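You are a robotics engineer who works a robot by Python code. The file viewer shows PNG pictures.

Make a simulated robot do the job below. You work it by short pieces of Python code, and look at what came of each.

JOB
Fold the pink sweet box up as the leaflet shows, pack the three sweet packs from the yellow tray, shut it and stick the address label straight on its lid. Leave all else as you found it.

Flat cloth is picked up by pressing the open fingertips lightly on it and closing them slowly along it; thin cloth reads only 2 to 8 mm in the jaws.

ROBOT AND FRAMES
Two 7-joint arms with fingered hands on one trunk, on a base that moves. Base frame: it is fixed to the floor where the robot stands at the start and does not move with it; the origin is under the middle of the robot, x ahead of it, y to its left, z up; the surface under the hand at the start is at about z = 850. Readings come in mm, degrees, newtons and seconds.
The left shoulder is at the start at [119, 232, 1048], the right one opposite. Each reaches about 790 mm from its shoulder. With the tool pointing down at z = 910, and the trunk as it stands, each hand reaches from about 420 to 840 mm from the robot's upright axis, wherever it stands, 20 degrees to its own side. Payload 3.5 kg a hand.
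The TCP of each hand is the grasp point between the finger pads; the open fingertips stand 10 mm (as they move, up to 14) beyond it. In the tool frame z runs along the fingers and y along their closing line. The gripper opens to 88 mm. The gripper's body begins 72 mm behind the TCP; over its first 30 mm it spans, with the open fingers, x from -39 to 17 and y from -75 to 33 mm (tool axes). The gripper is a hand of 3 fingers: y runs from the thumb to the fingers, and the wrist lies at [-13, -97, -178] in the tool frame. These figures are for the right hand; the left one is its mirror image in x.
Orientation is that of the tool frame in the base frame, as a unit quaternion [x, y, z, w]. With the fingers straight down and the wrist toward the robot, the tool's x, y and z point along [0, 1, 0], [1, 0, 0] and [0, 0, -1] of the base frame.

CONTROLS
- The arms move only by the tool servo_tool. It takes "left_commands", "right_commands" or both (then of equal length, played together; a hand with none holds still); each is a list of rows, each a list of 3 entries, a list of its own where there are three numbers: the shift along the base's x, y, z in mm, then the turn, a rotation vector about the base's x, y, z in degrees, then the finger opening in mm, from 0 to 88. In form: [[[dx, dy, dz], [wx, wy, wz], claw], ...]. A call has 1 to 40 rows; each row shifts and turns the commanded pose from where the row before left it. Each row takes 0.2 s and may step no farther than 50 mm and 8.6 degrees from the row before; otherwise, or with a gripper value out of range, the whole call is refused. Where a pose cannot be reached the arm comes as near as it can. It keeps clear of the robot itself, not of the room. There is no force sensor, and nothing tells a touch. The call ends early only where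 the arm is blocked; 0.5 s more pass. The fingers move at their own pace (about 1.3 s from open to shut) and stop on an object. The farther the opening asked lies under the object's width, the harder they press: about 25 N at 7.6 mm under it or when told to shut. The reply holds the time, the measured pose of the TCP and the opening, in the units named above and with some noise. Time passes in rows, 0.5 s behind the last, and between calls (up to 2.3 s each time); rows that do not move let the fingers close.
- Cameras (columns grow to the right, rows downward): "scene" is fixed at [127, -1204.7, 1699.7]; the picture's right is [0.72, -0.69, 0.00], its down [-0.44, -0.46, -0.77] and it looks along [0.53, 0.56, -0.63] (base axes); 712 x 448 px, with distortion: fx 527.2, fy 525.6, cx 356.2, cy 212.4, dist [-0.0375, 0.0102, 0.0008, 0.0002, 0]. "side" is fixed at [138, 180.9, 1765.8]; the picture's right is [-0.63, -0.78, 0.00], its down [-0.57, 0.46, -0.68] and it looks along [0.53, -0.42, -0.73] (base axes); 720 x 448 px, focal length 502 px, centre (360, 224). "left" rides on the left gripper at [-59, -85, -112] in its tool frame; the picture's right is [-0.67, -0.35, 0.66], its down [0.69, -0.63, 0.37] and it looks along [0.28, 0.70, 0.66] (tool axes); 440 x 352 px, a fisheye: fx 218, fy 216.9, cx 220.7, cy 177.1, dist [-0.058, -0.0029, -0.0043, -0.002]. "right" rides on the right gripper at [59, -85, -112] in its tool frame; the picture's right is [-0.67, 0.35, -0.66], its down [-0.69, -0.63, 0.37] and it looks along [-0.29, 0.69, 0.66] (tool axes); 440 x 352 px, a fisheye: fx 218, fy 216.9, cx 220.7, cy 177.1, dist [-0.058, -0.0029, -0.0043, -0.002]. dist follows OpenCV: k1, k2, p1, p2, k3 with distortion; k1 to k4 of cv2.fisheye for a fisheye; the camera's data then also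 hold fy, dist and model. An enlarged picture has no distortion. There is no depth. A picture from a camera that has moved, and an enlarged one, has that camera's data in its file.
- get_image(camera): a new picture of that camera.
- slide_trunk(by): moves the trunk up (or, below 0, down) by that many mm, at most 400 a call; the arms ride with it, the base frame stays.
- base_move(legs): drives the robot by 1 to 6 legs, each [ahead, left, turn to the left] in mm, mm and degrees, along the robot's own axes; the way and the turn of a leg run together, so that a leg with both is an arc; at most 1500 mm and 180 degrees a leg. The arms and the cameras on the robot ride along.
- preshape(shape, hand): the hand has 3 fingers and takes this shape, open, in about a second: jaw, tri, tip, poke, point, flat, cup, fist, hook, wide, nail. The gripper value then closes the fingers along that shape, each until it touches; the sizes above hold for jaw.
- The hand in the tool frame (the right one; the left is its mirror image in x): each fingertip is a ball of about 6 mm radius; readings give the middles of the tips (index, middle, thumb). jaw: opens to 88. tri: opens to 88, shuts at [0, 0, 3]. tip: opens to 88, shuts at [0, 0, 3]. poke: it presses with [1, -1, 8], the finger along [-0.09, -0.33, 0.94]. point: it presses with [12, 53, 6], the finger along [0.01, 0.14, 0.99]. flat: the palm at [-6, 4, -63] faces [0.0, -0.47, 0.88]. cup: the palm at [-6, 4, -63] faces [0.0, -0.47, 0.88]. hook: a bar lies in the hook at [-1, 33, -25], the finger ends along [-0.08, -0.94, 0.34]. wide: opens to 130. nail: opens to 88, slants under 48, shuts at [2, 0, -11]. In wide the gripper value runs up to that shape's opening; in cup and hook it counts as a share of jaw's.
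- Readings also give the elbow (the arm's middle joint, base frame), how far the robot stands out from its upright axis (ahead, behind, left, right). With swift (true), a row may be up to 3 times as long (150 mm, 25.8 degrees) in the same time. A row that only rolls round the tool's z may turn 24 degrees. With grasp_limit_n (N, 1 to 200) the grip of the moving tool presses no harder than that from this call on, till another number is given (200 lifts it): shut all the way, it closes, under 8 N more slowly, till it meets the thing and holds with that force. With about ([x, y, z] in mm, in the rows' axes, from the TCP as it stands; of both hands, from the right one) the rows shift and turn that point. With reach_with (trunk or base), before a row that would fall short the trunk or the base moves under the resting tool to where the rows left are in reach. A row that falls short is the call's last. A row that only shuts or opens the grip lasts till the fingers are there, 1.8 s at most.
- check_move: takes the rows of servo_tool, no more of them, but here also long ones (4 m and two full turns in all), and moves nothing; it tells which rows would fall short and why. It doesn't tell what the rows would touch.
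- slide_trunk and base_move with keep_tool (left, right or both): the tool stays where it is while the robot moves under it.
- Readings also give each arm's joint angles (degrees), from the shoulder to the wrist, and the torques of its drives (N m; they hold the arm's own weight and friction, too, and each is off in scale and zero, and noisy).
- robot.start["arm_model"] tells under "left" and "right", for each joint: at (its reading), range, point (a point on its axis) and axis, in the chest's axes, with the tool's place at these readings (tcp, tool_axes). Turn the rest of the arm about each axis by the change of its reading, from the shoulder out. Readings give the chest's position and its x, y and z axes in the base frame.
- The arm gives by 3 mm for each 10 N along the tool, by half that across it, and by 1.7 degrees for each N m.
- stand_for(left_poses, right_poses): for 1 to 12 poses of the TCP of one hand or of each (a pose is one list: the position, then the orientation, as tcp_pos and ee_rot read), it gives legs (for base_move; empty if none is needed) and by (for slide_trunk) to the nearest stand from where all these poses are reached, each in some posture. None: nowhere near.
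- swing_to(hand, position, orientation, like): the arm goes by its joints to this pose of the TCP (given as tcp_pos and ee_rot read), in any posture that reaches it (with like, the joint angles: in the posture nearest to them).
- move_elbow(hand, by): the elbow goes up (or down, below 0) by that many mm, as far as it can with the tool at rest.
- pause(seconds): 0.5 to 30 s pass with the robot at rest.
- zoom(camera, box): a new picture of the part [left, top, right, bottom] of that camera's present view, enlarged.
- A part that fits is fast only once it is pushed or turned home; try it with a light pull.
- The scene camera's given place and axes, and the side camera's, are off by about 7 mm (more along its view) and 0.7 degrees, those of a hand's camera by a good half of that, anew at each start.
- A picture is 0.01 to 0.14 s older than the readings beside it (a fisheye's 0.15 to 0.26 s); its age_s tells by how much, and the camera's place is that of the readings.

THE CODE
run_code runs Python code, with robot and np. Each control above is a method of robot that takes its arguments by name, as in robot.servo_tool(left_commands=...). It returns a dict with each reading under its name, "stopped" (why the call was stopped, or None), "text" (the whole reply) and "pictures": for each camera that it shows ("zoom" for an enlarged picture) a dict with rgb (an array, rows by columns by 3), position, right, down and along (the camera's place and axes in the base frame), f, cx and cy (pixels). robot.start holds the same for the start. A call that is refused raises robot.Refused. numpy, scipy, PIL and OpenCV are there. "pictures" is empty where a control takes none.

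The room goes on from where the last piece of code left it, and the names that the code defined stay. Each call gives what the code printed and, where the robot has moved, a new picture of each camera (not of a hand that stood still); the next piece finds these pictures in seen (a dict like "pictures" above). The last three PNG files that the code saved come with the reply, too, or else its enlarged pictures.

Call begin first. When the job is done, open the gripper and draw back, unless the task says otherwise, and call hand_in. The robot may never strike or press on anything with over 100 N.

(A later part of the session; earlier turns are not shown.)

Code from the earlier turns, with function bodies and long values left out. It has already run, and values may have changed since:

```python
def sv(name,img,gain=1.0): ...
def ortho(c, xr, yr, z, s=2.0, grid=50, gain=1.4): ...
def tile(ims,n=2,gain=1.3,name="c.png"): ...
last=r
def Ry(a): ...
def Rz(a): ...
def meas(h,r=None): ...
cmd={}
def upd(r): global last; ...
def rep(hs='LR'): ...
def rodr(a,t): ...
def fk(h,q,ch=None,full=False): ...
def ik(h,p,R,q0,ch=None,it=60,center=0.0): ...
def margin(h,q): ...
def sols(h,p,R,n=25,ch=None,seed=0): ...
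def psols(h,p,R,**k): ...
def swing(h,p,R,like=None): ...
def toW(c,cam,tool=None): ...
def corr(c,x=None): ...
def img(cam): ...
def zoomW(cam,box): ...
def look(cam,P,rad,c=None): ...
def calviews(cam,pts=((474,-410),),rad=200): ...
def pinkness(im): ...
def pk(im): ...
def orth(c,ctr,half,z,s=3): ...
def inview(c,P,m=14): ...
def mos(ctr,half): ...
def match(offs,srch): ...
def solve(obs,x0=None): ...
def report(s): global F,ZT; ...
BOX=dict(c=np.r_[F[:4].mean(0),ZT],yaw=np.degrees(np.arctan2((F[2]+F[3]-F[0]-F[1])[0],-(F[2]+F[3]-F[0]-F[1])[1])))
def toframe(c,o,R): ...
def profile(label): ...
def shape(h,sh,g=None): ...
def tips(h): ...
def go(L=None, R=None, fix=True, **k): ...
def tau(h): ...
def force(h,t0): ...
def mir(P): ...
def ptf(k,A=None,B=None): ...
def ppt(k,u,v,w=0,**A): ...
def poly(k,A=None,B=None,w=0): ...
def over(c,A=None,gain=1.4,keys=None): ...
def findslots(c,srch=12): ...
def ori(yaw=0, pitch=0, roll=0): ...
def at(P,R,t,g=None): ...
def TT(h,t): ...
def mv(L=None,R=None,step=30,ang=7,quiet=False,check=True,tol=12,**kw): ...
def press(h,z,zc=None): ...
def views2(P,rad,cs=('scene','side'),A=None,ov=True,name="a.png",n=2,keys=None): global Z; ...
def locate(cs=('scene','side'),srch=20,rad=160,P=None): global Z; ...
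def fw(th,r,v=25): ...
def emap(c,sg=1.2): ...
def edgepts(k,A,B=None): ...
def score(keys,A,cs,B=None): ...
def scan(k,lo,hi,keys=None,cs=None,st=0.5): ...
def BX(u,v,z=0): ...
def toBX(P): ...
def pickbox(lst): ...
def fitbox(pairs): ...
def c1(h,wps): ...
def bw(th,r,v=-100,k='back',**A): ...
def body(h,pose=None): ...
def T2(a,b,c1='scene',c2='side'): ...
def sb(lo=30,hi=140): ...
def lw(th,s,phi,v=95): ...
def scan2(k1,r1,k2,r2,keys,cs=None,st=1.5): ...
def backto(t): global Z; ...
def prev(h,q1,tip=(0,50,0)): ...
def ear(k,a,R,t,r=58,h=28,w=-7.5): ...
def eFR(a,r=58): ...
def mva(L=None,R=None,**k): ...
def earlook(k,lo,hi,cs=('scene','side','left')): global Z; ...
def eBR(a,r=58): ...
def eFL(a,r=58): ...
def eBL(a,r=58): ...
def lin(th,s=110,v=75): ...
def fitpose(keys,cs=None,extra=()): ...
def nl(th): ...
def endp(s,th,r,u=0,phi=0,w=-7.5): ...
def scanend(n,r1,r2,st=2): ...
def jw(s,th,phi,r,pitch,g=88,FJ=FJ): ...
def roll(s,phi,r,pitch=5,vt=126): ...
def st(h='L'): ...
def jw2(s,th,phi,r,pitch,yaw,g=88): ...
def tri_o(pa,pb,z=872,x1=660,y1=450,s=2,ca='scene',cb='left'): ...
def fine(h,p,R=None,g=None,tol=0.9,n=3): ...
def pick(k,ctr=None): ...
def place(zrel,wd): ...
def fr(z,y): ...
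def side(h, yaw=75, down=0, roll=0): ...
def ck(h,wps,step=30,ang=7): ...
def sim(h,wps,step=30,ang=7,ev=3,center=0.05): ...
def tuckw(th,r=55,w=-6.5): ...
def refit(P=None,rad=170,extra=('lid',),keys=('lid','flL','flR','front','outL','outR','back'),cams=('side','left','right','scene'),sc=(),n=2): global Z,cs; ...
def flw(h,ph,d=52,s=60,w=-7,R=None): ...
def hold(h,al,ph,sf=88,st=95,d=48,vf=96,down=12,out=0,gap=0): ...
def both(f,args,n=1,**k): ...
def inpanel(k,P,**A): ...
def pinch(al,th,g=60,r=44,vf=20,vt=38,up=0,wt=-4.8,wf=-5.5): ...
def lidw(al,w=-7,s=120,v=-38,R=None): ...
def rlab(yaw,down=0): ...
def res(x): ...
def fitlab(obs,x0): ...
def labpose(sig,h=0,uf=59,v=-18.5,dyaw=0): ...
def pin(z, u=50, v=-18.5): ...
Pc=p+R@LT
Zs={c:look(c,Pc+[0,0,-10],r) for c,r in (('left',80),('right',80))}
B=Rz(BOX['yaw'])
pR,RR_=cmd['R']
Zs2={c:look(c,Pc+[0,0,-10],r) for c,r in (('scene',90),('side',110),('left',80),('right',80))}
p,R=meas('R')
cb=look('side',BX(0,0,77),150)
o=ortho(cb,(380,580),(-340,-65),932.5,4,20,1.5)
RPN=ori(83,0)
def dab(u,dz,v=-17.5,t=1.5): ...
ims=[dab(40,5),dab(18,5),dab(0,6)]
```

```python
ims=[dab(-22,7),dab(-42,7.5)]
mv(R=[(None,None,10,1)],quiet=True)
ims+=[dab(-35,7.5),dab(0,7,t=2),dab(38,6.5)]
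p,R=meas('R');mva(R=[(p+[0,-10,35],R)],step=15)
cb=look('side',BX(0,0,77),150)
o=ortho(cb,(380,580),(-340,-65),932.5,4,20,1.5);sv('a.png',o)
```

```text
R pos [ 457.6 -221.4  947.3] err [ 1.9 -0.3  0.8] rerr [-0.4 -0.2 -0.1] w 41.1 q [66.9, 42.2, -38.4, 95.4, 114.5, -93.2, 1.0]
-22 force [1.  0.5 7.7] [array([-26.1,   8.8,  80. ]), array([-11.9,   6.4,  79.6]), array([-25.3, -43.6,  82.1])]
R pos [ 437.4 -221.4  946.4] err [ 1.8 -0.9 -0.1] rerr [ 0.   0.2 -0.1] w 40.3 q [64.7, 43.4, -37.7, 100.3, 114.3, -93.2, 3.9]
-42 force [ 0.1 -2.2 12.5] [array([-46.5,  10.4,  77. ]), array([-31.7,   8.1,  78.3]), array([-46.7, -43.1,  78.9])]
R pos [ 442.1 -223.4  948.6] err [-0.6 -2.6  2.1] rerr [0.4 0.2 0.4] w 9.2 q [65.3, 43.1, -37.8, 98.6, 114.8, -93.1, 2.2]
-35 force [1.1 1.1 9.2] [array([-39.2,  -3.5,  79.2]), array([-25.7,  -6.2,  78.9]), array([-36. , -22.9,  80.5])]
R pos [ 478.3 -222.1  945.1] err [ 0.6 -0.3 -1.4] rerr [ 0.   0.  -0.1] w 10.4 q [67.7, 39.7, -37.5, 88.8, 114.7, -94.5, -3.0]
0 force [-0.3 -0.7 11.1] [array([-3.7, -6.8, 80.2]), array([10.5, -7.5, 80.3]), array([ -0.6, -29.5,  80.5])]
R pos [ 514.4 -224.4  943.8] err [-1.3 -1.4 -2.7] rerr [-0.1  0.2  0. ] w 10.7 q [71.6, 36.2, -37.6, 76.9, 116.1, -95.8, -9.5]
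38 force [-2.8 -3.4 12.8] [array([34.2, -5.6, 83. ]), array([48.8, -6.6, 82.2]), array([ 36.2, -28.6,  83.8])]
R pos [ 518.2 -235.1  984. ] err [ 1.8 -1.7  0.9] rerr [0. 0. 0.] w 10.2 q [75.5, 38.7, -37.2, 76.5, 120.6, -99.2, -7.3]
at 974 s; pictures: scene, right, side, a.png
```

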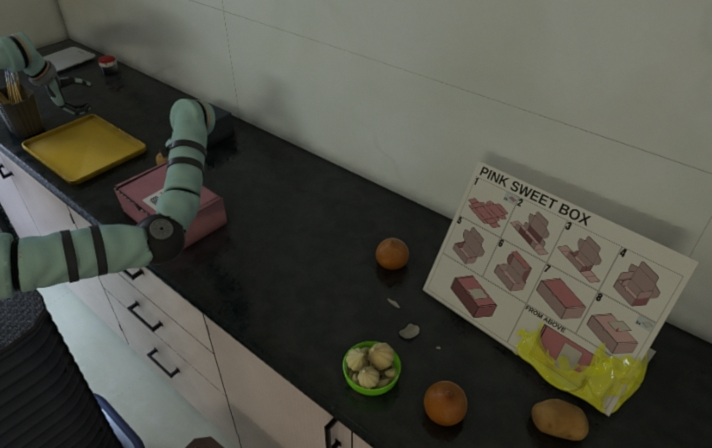

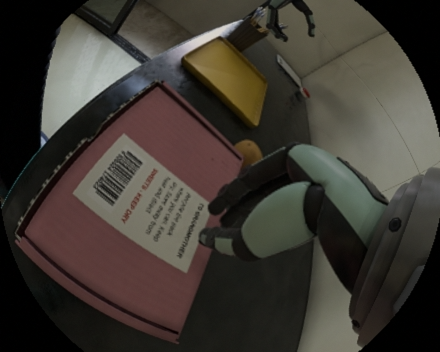

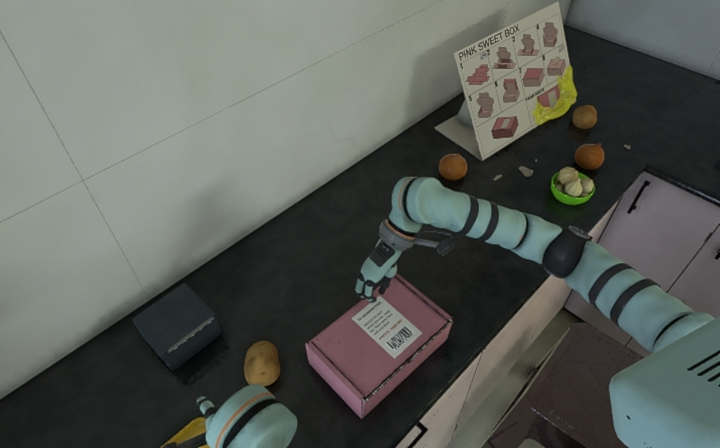

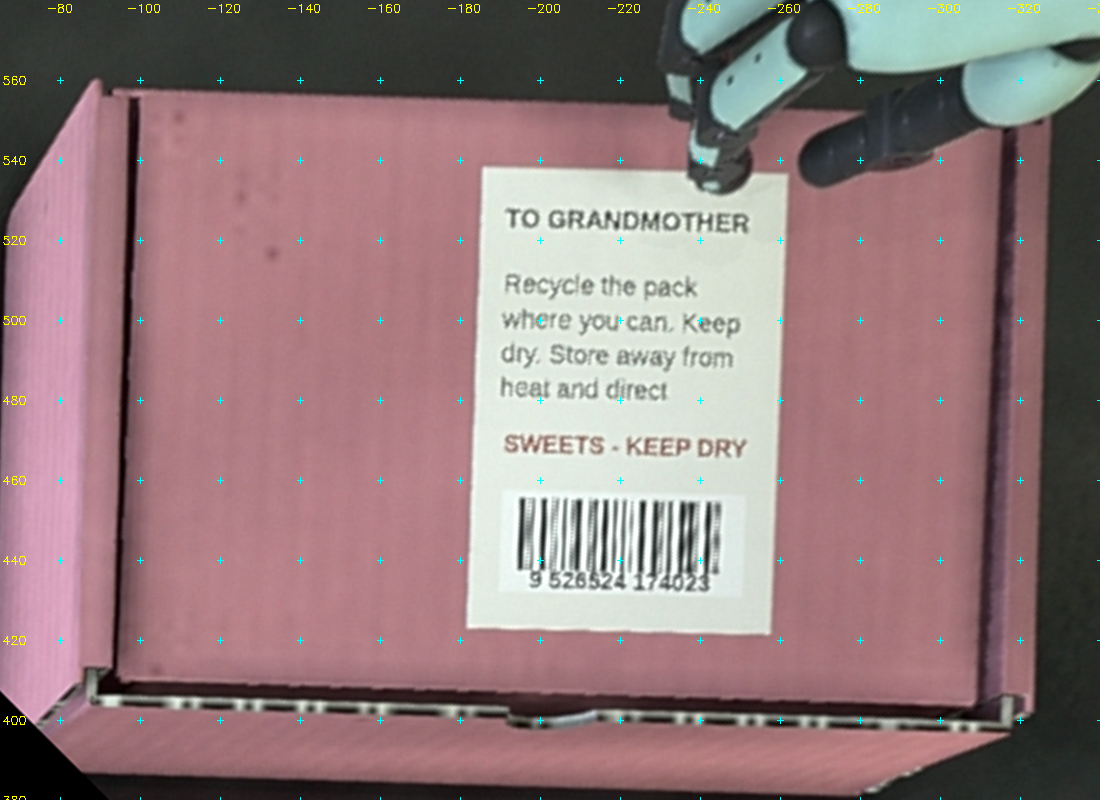

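```python
P=BX(0,-12,85.5)
mva(R=[(P+[0,0,14],RPN)],step=15,quiet=True);fine('R',P+[0,0,5],RPN,n=2)
t0=tau('R')
mva(R=[(P+[0,0,-4],RPN,None,3)],step=3,quiet=True);print(force('R',t0).round(1),[toBX(x).round(1) for x in tips('R')])
p=cmd['R'][0];mv(R=[(p+[0,-10,0],RPN,None,6)],step=3,quiet=True);print(force('R',t0).round(1),[toBX(x).round(1) for x in tips('R')])
p,R=meas('R');mva(R=[(p+[0,0,15],R),(p+[0,-40,70],R),((430,-480,1060),ori(60,0),60)],step=20)
cb=look('side',BX(0,0,77),150)
o2=ortho(cb,(380,580),(-340,-65),932.5,4,20,1.5);sv('a.png',o2)
```

```text
R pos [ 477.  -215.9  946. ] err [-0.8  0.3  0.5] rerr [-0.   0.  -0.1] w 10.2 q [67.8, 38.7, -37.3, 88.7, 114.1, -94.7, -2.3]
[-1.9 -3.3  5.8] [array([-3.6, -0.8, 82.4]), array([10. , -3.2, 82.1]), array([ -0.7, -23.6,  83.1])]
[-1.   1.4  6.5] [array([ -4.1, -11.5,  80.7]), array([ 10.7, -11.4,  80.9]), array([ -0.7, -32. ,  81.5])]
R pos [ 428.5 -482.2 1058.4] err [-1.5 -2.2 -1.6] rerr [ 0.1  0.1 -0.4] w 60.8 q [51.1, 81.7, -16.2, 98.5, 139.4, -97.2, -0.3]
at 983 s; pictures: scene, right, side, a.png
```

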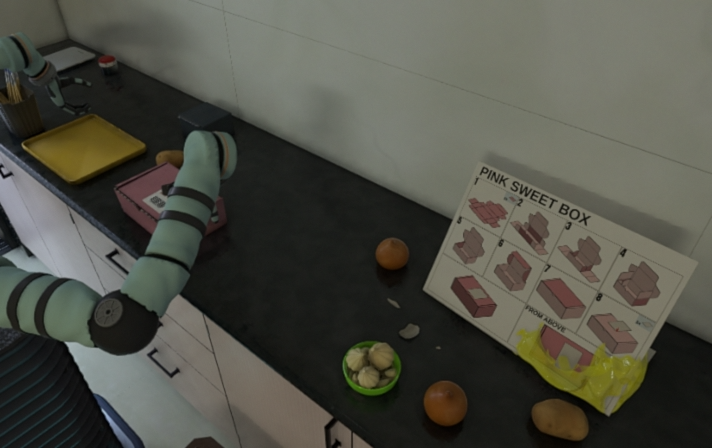

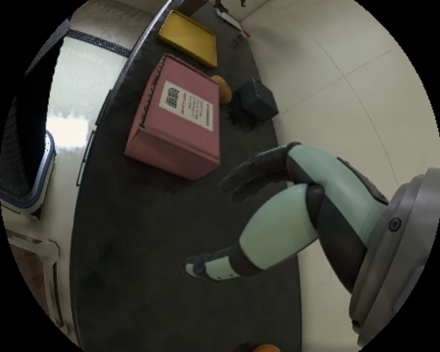

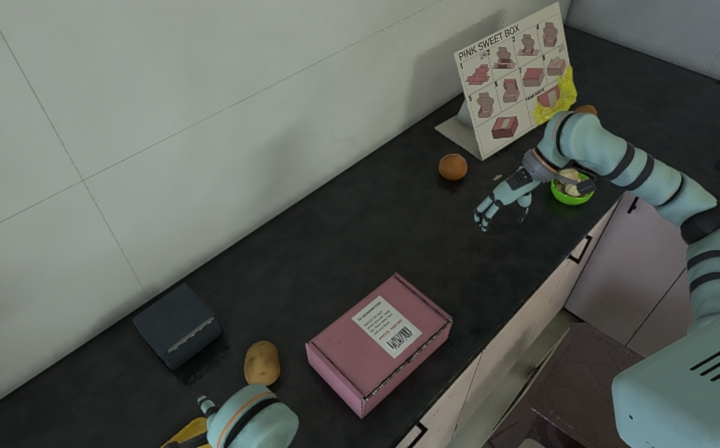

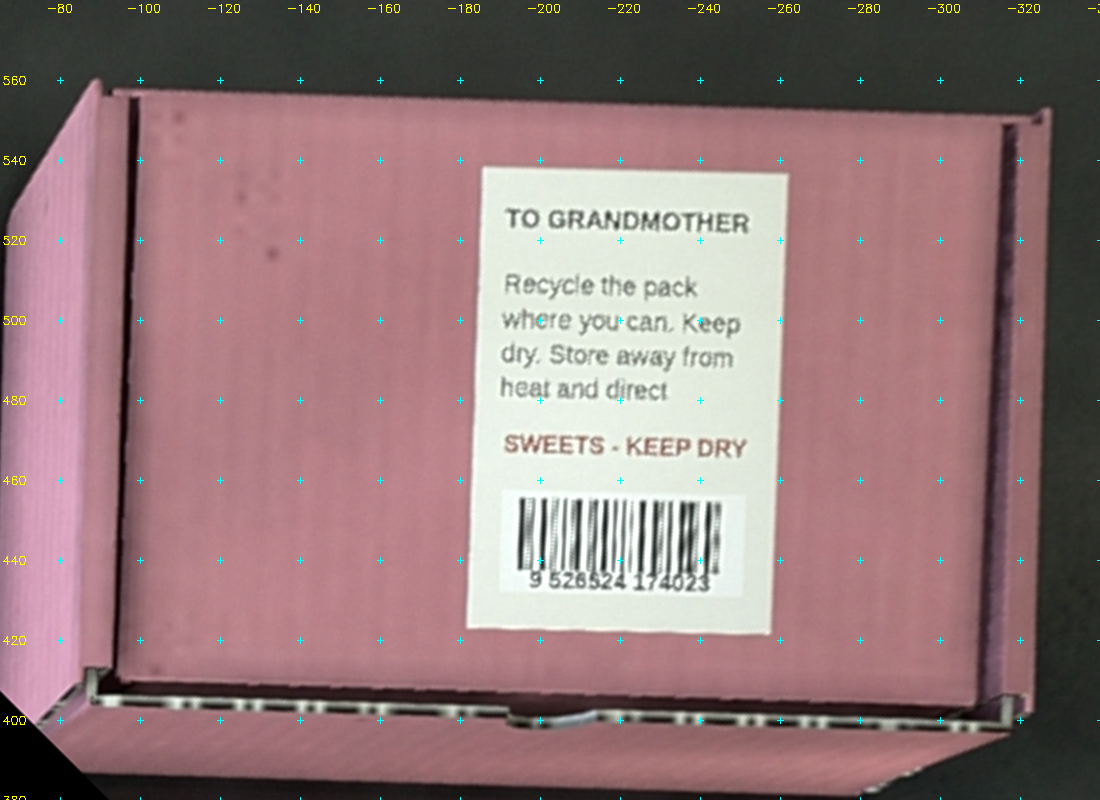

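```python
p,R=cmd['L']
mva(L=[((480,170,1150),R,88)],R=[((400,-600,1050),ori(45,0),88)],step=25)
upd(robot.pause(seconds=12))
now={c:img(c)['rgb'] for c in ('scene','side')}
st=robot.start['pictures']
tile([st['scene']['rgb'],now['scene'],st['side']['rgb'],now['side']],2,1.5,'b.png')
tile([look('scene',BX(0,0,50),125)['rgb'],look('side',BX(0,0,50),135)['rgb']],2,1.5,'a.png')
rep()
```

```text
L pos [ 483.2  170.6 1150.1] err [3.2 0.6 0.1] rerr [ 0.1  0.1 -0.2] w 82.2 q [96.6, 90.9, -60.3, 111.1, 122.6, -100.2, -106.2]
R pos [ 400.6 -600.4 1049.7] err [ 0.6 -0.4 -0.3] rerr [-0.3  0.1  0.3] w 82.3 q [21.9, 93.1, 4.5, 92.1, 142.1, -90.6, -9.6]
L pos [ 483.1  170.6 1150.1] err [3.1 0.6 0.1] rerr [ 0.1  0.1 -0.2] w 82.2 q [96.6, 90.9, -60.3, 111.2, 122.6, -100.2, -106.2]
R pos [ 400.5 -600.4 1049.7] err [ 0.5 -0.4 -0.3] rerr [-0.3  0.1  0.3] w 82.3 q [21.9, 93.1, 4.5, 92.1, 142.2, -90.6, -9.6]
at 997 s; pictures: scene, right, left, side, b.png, a.png
```

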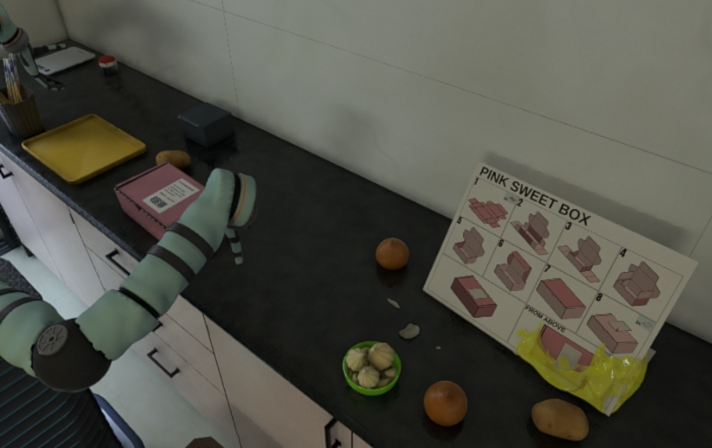

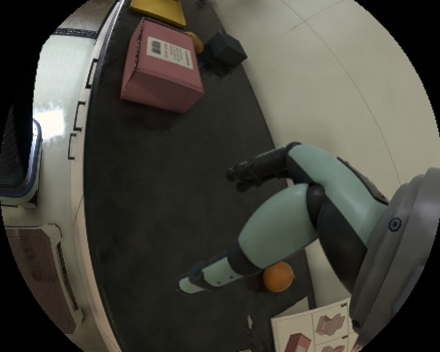

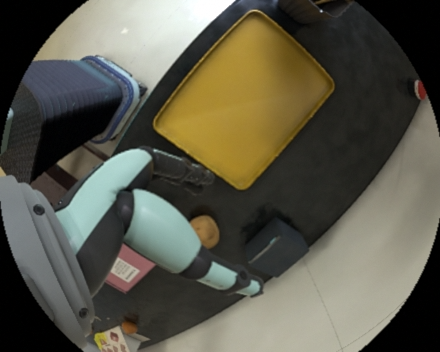

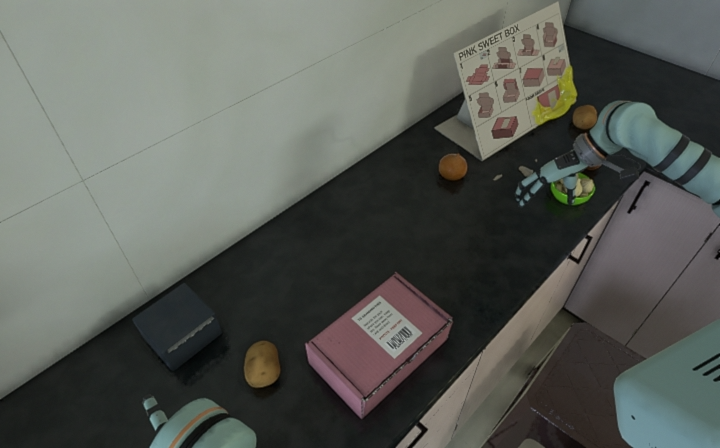

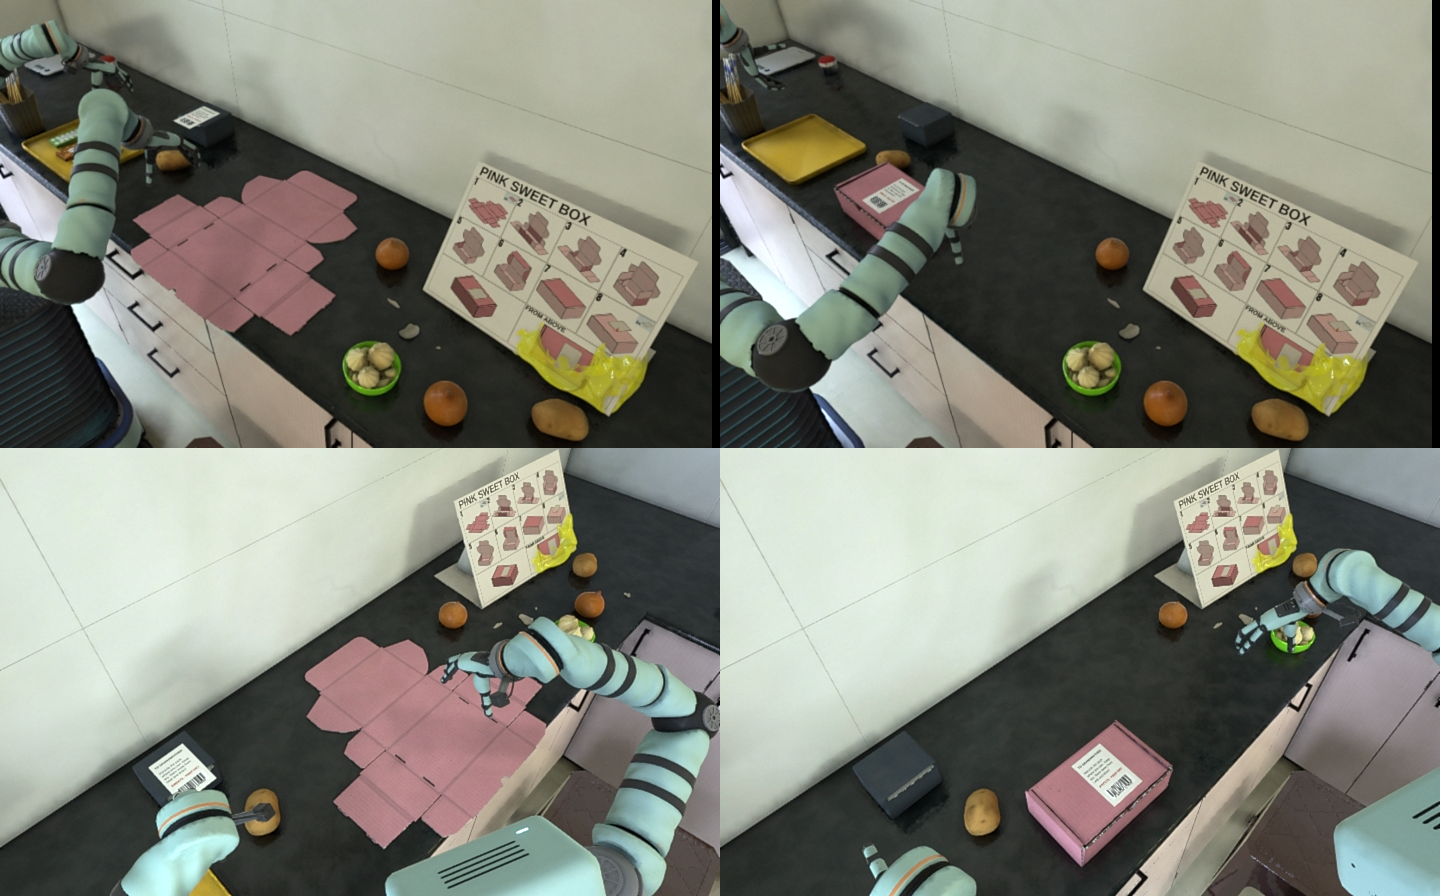

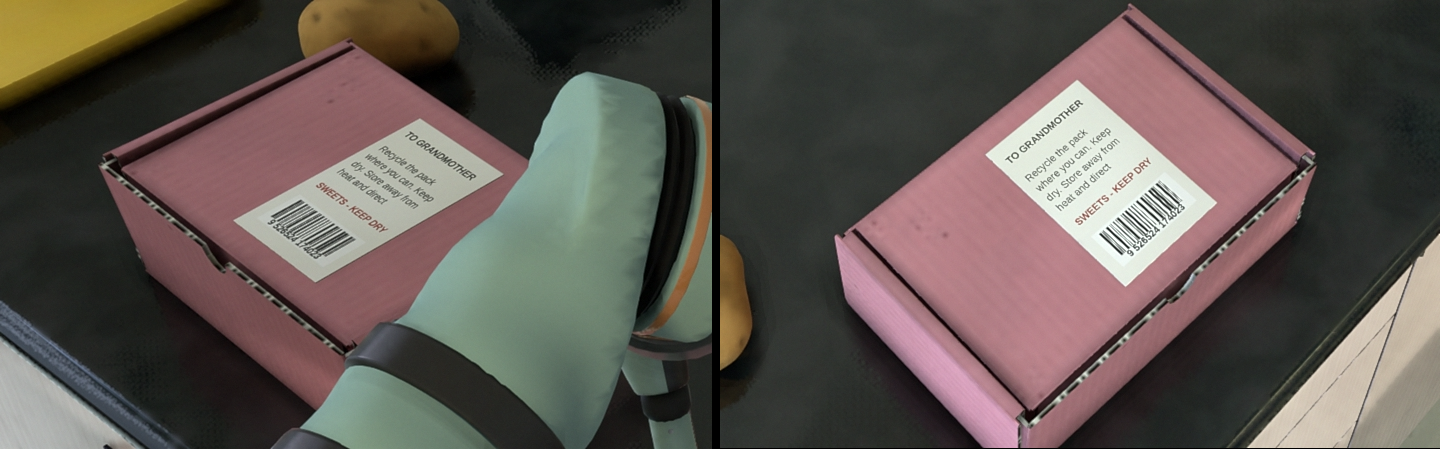

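Request:
hand_in()

```text
Handed in.
```

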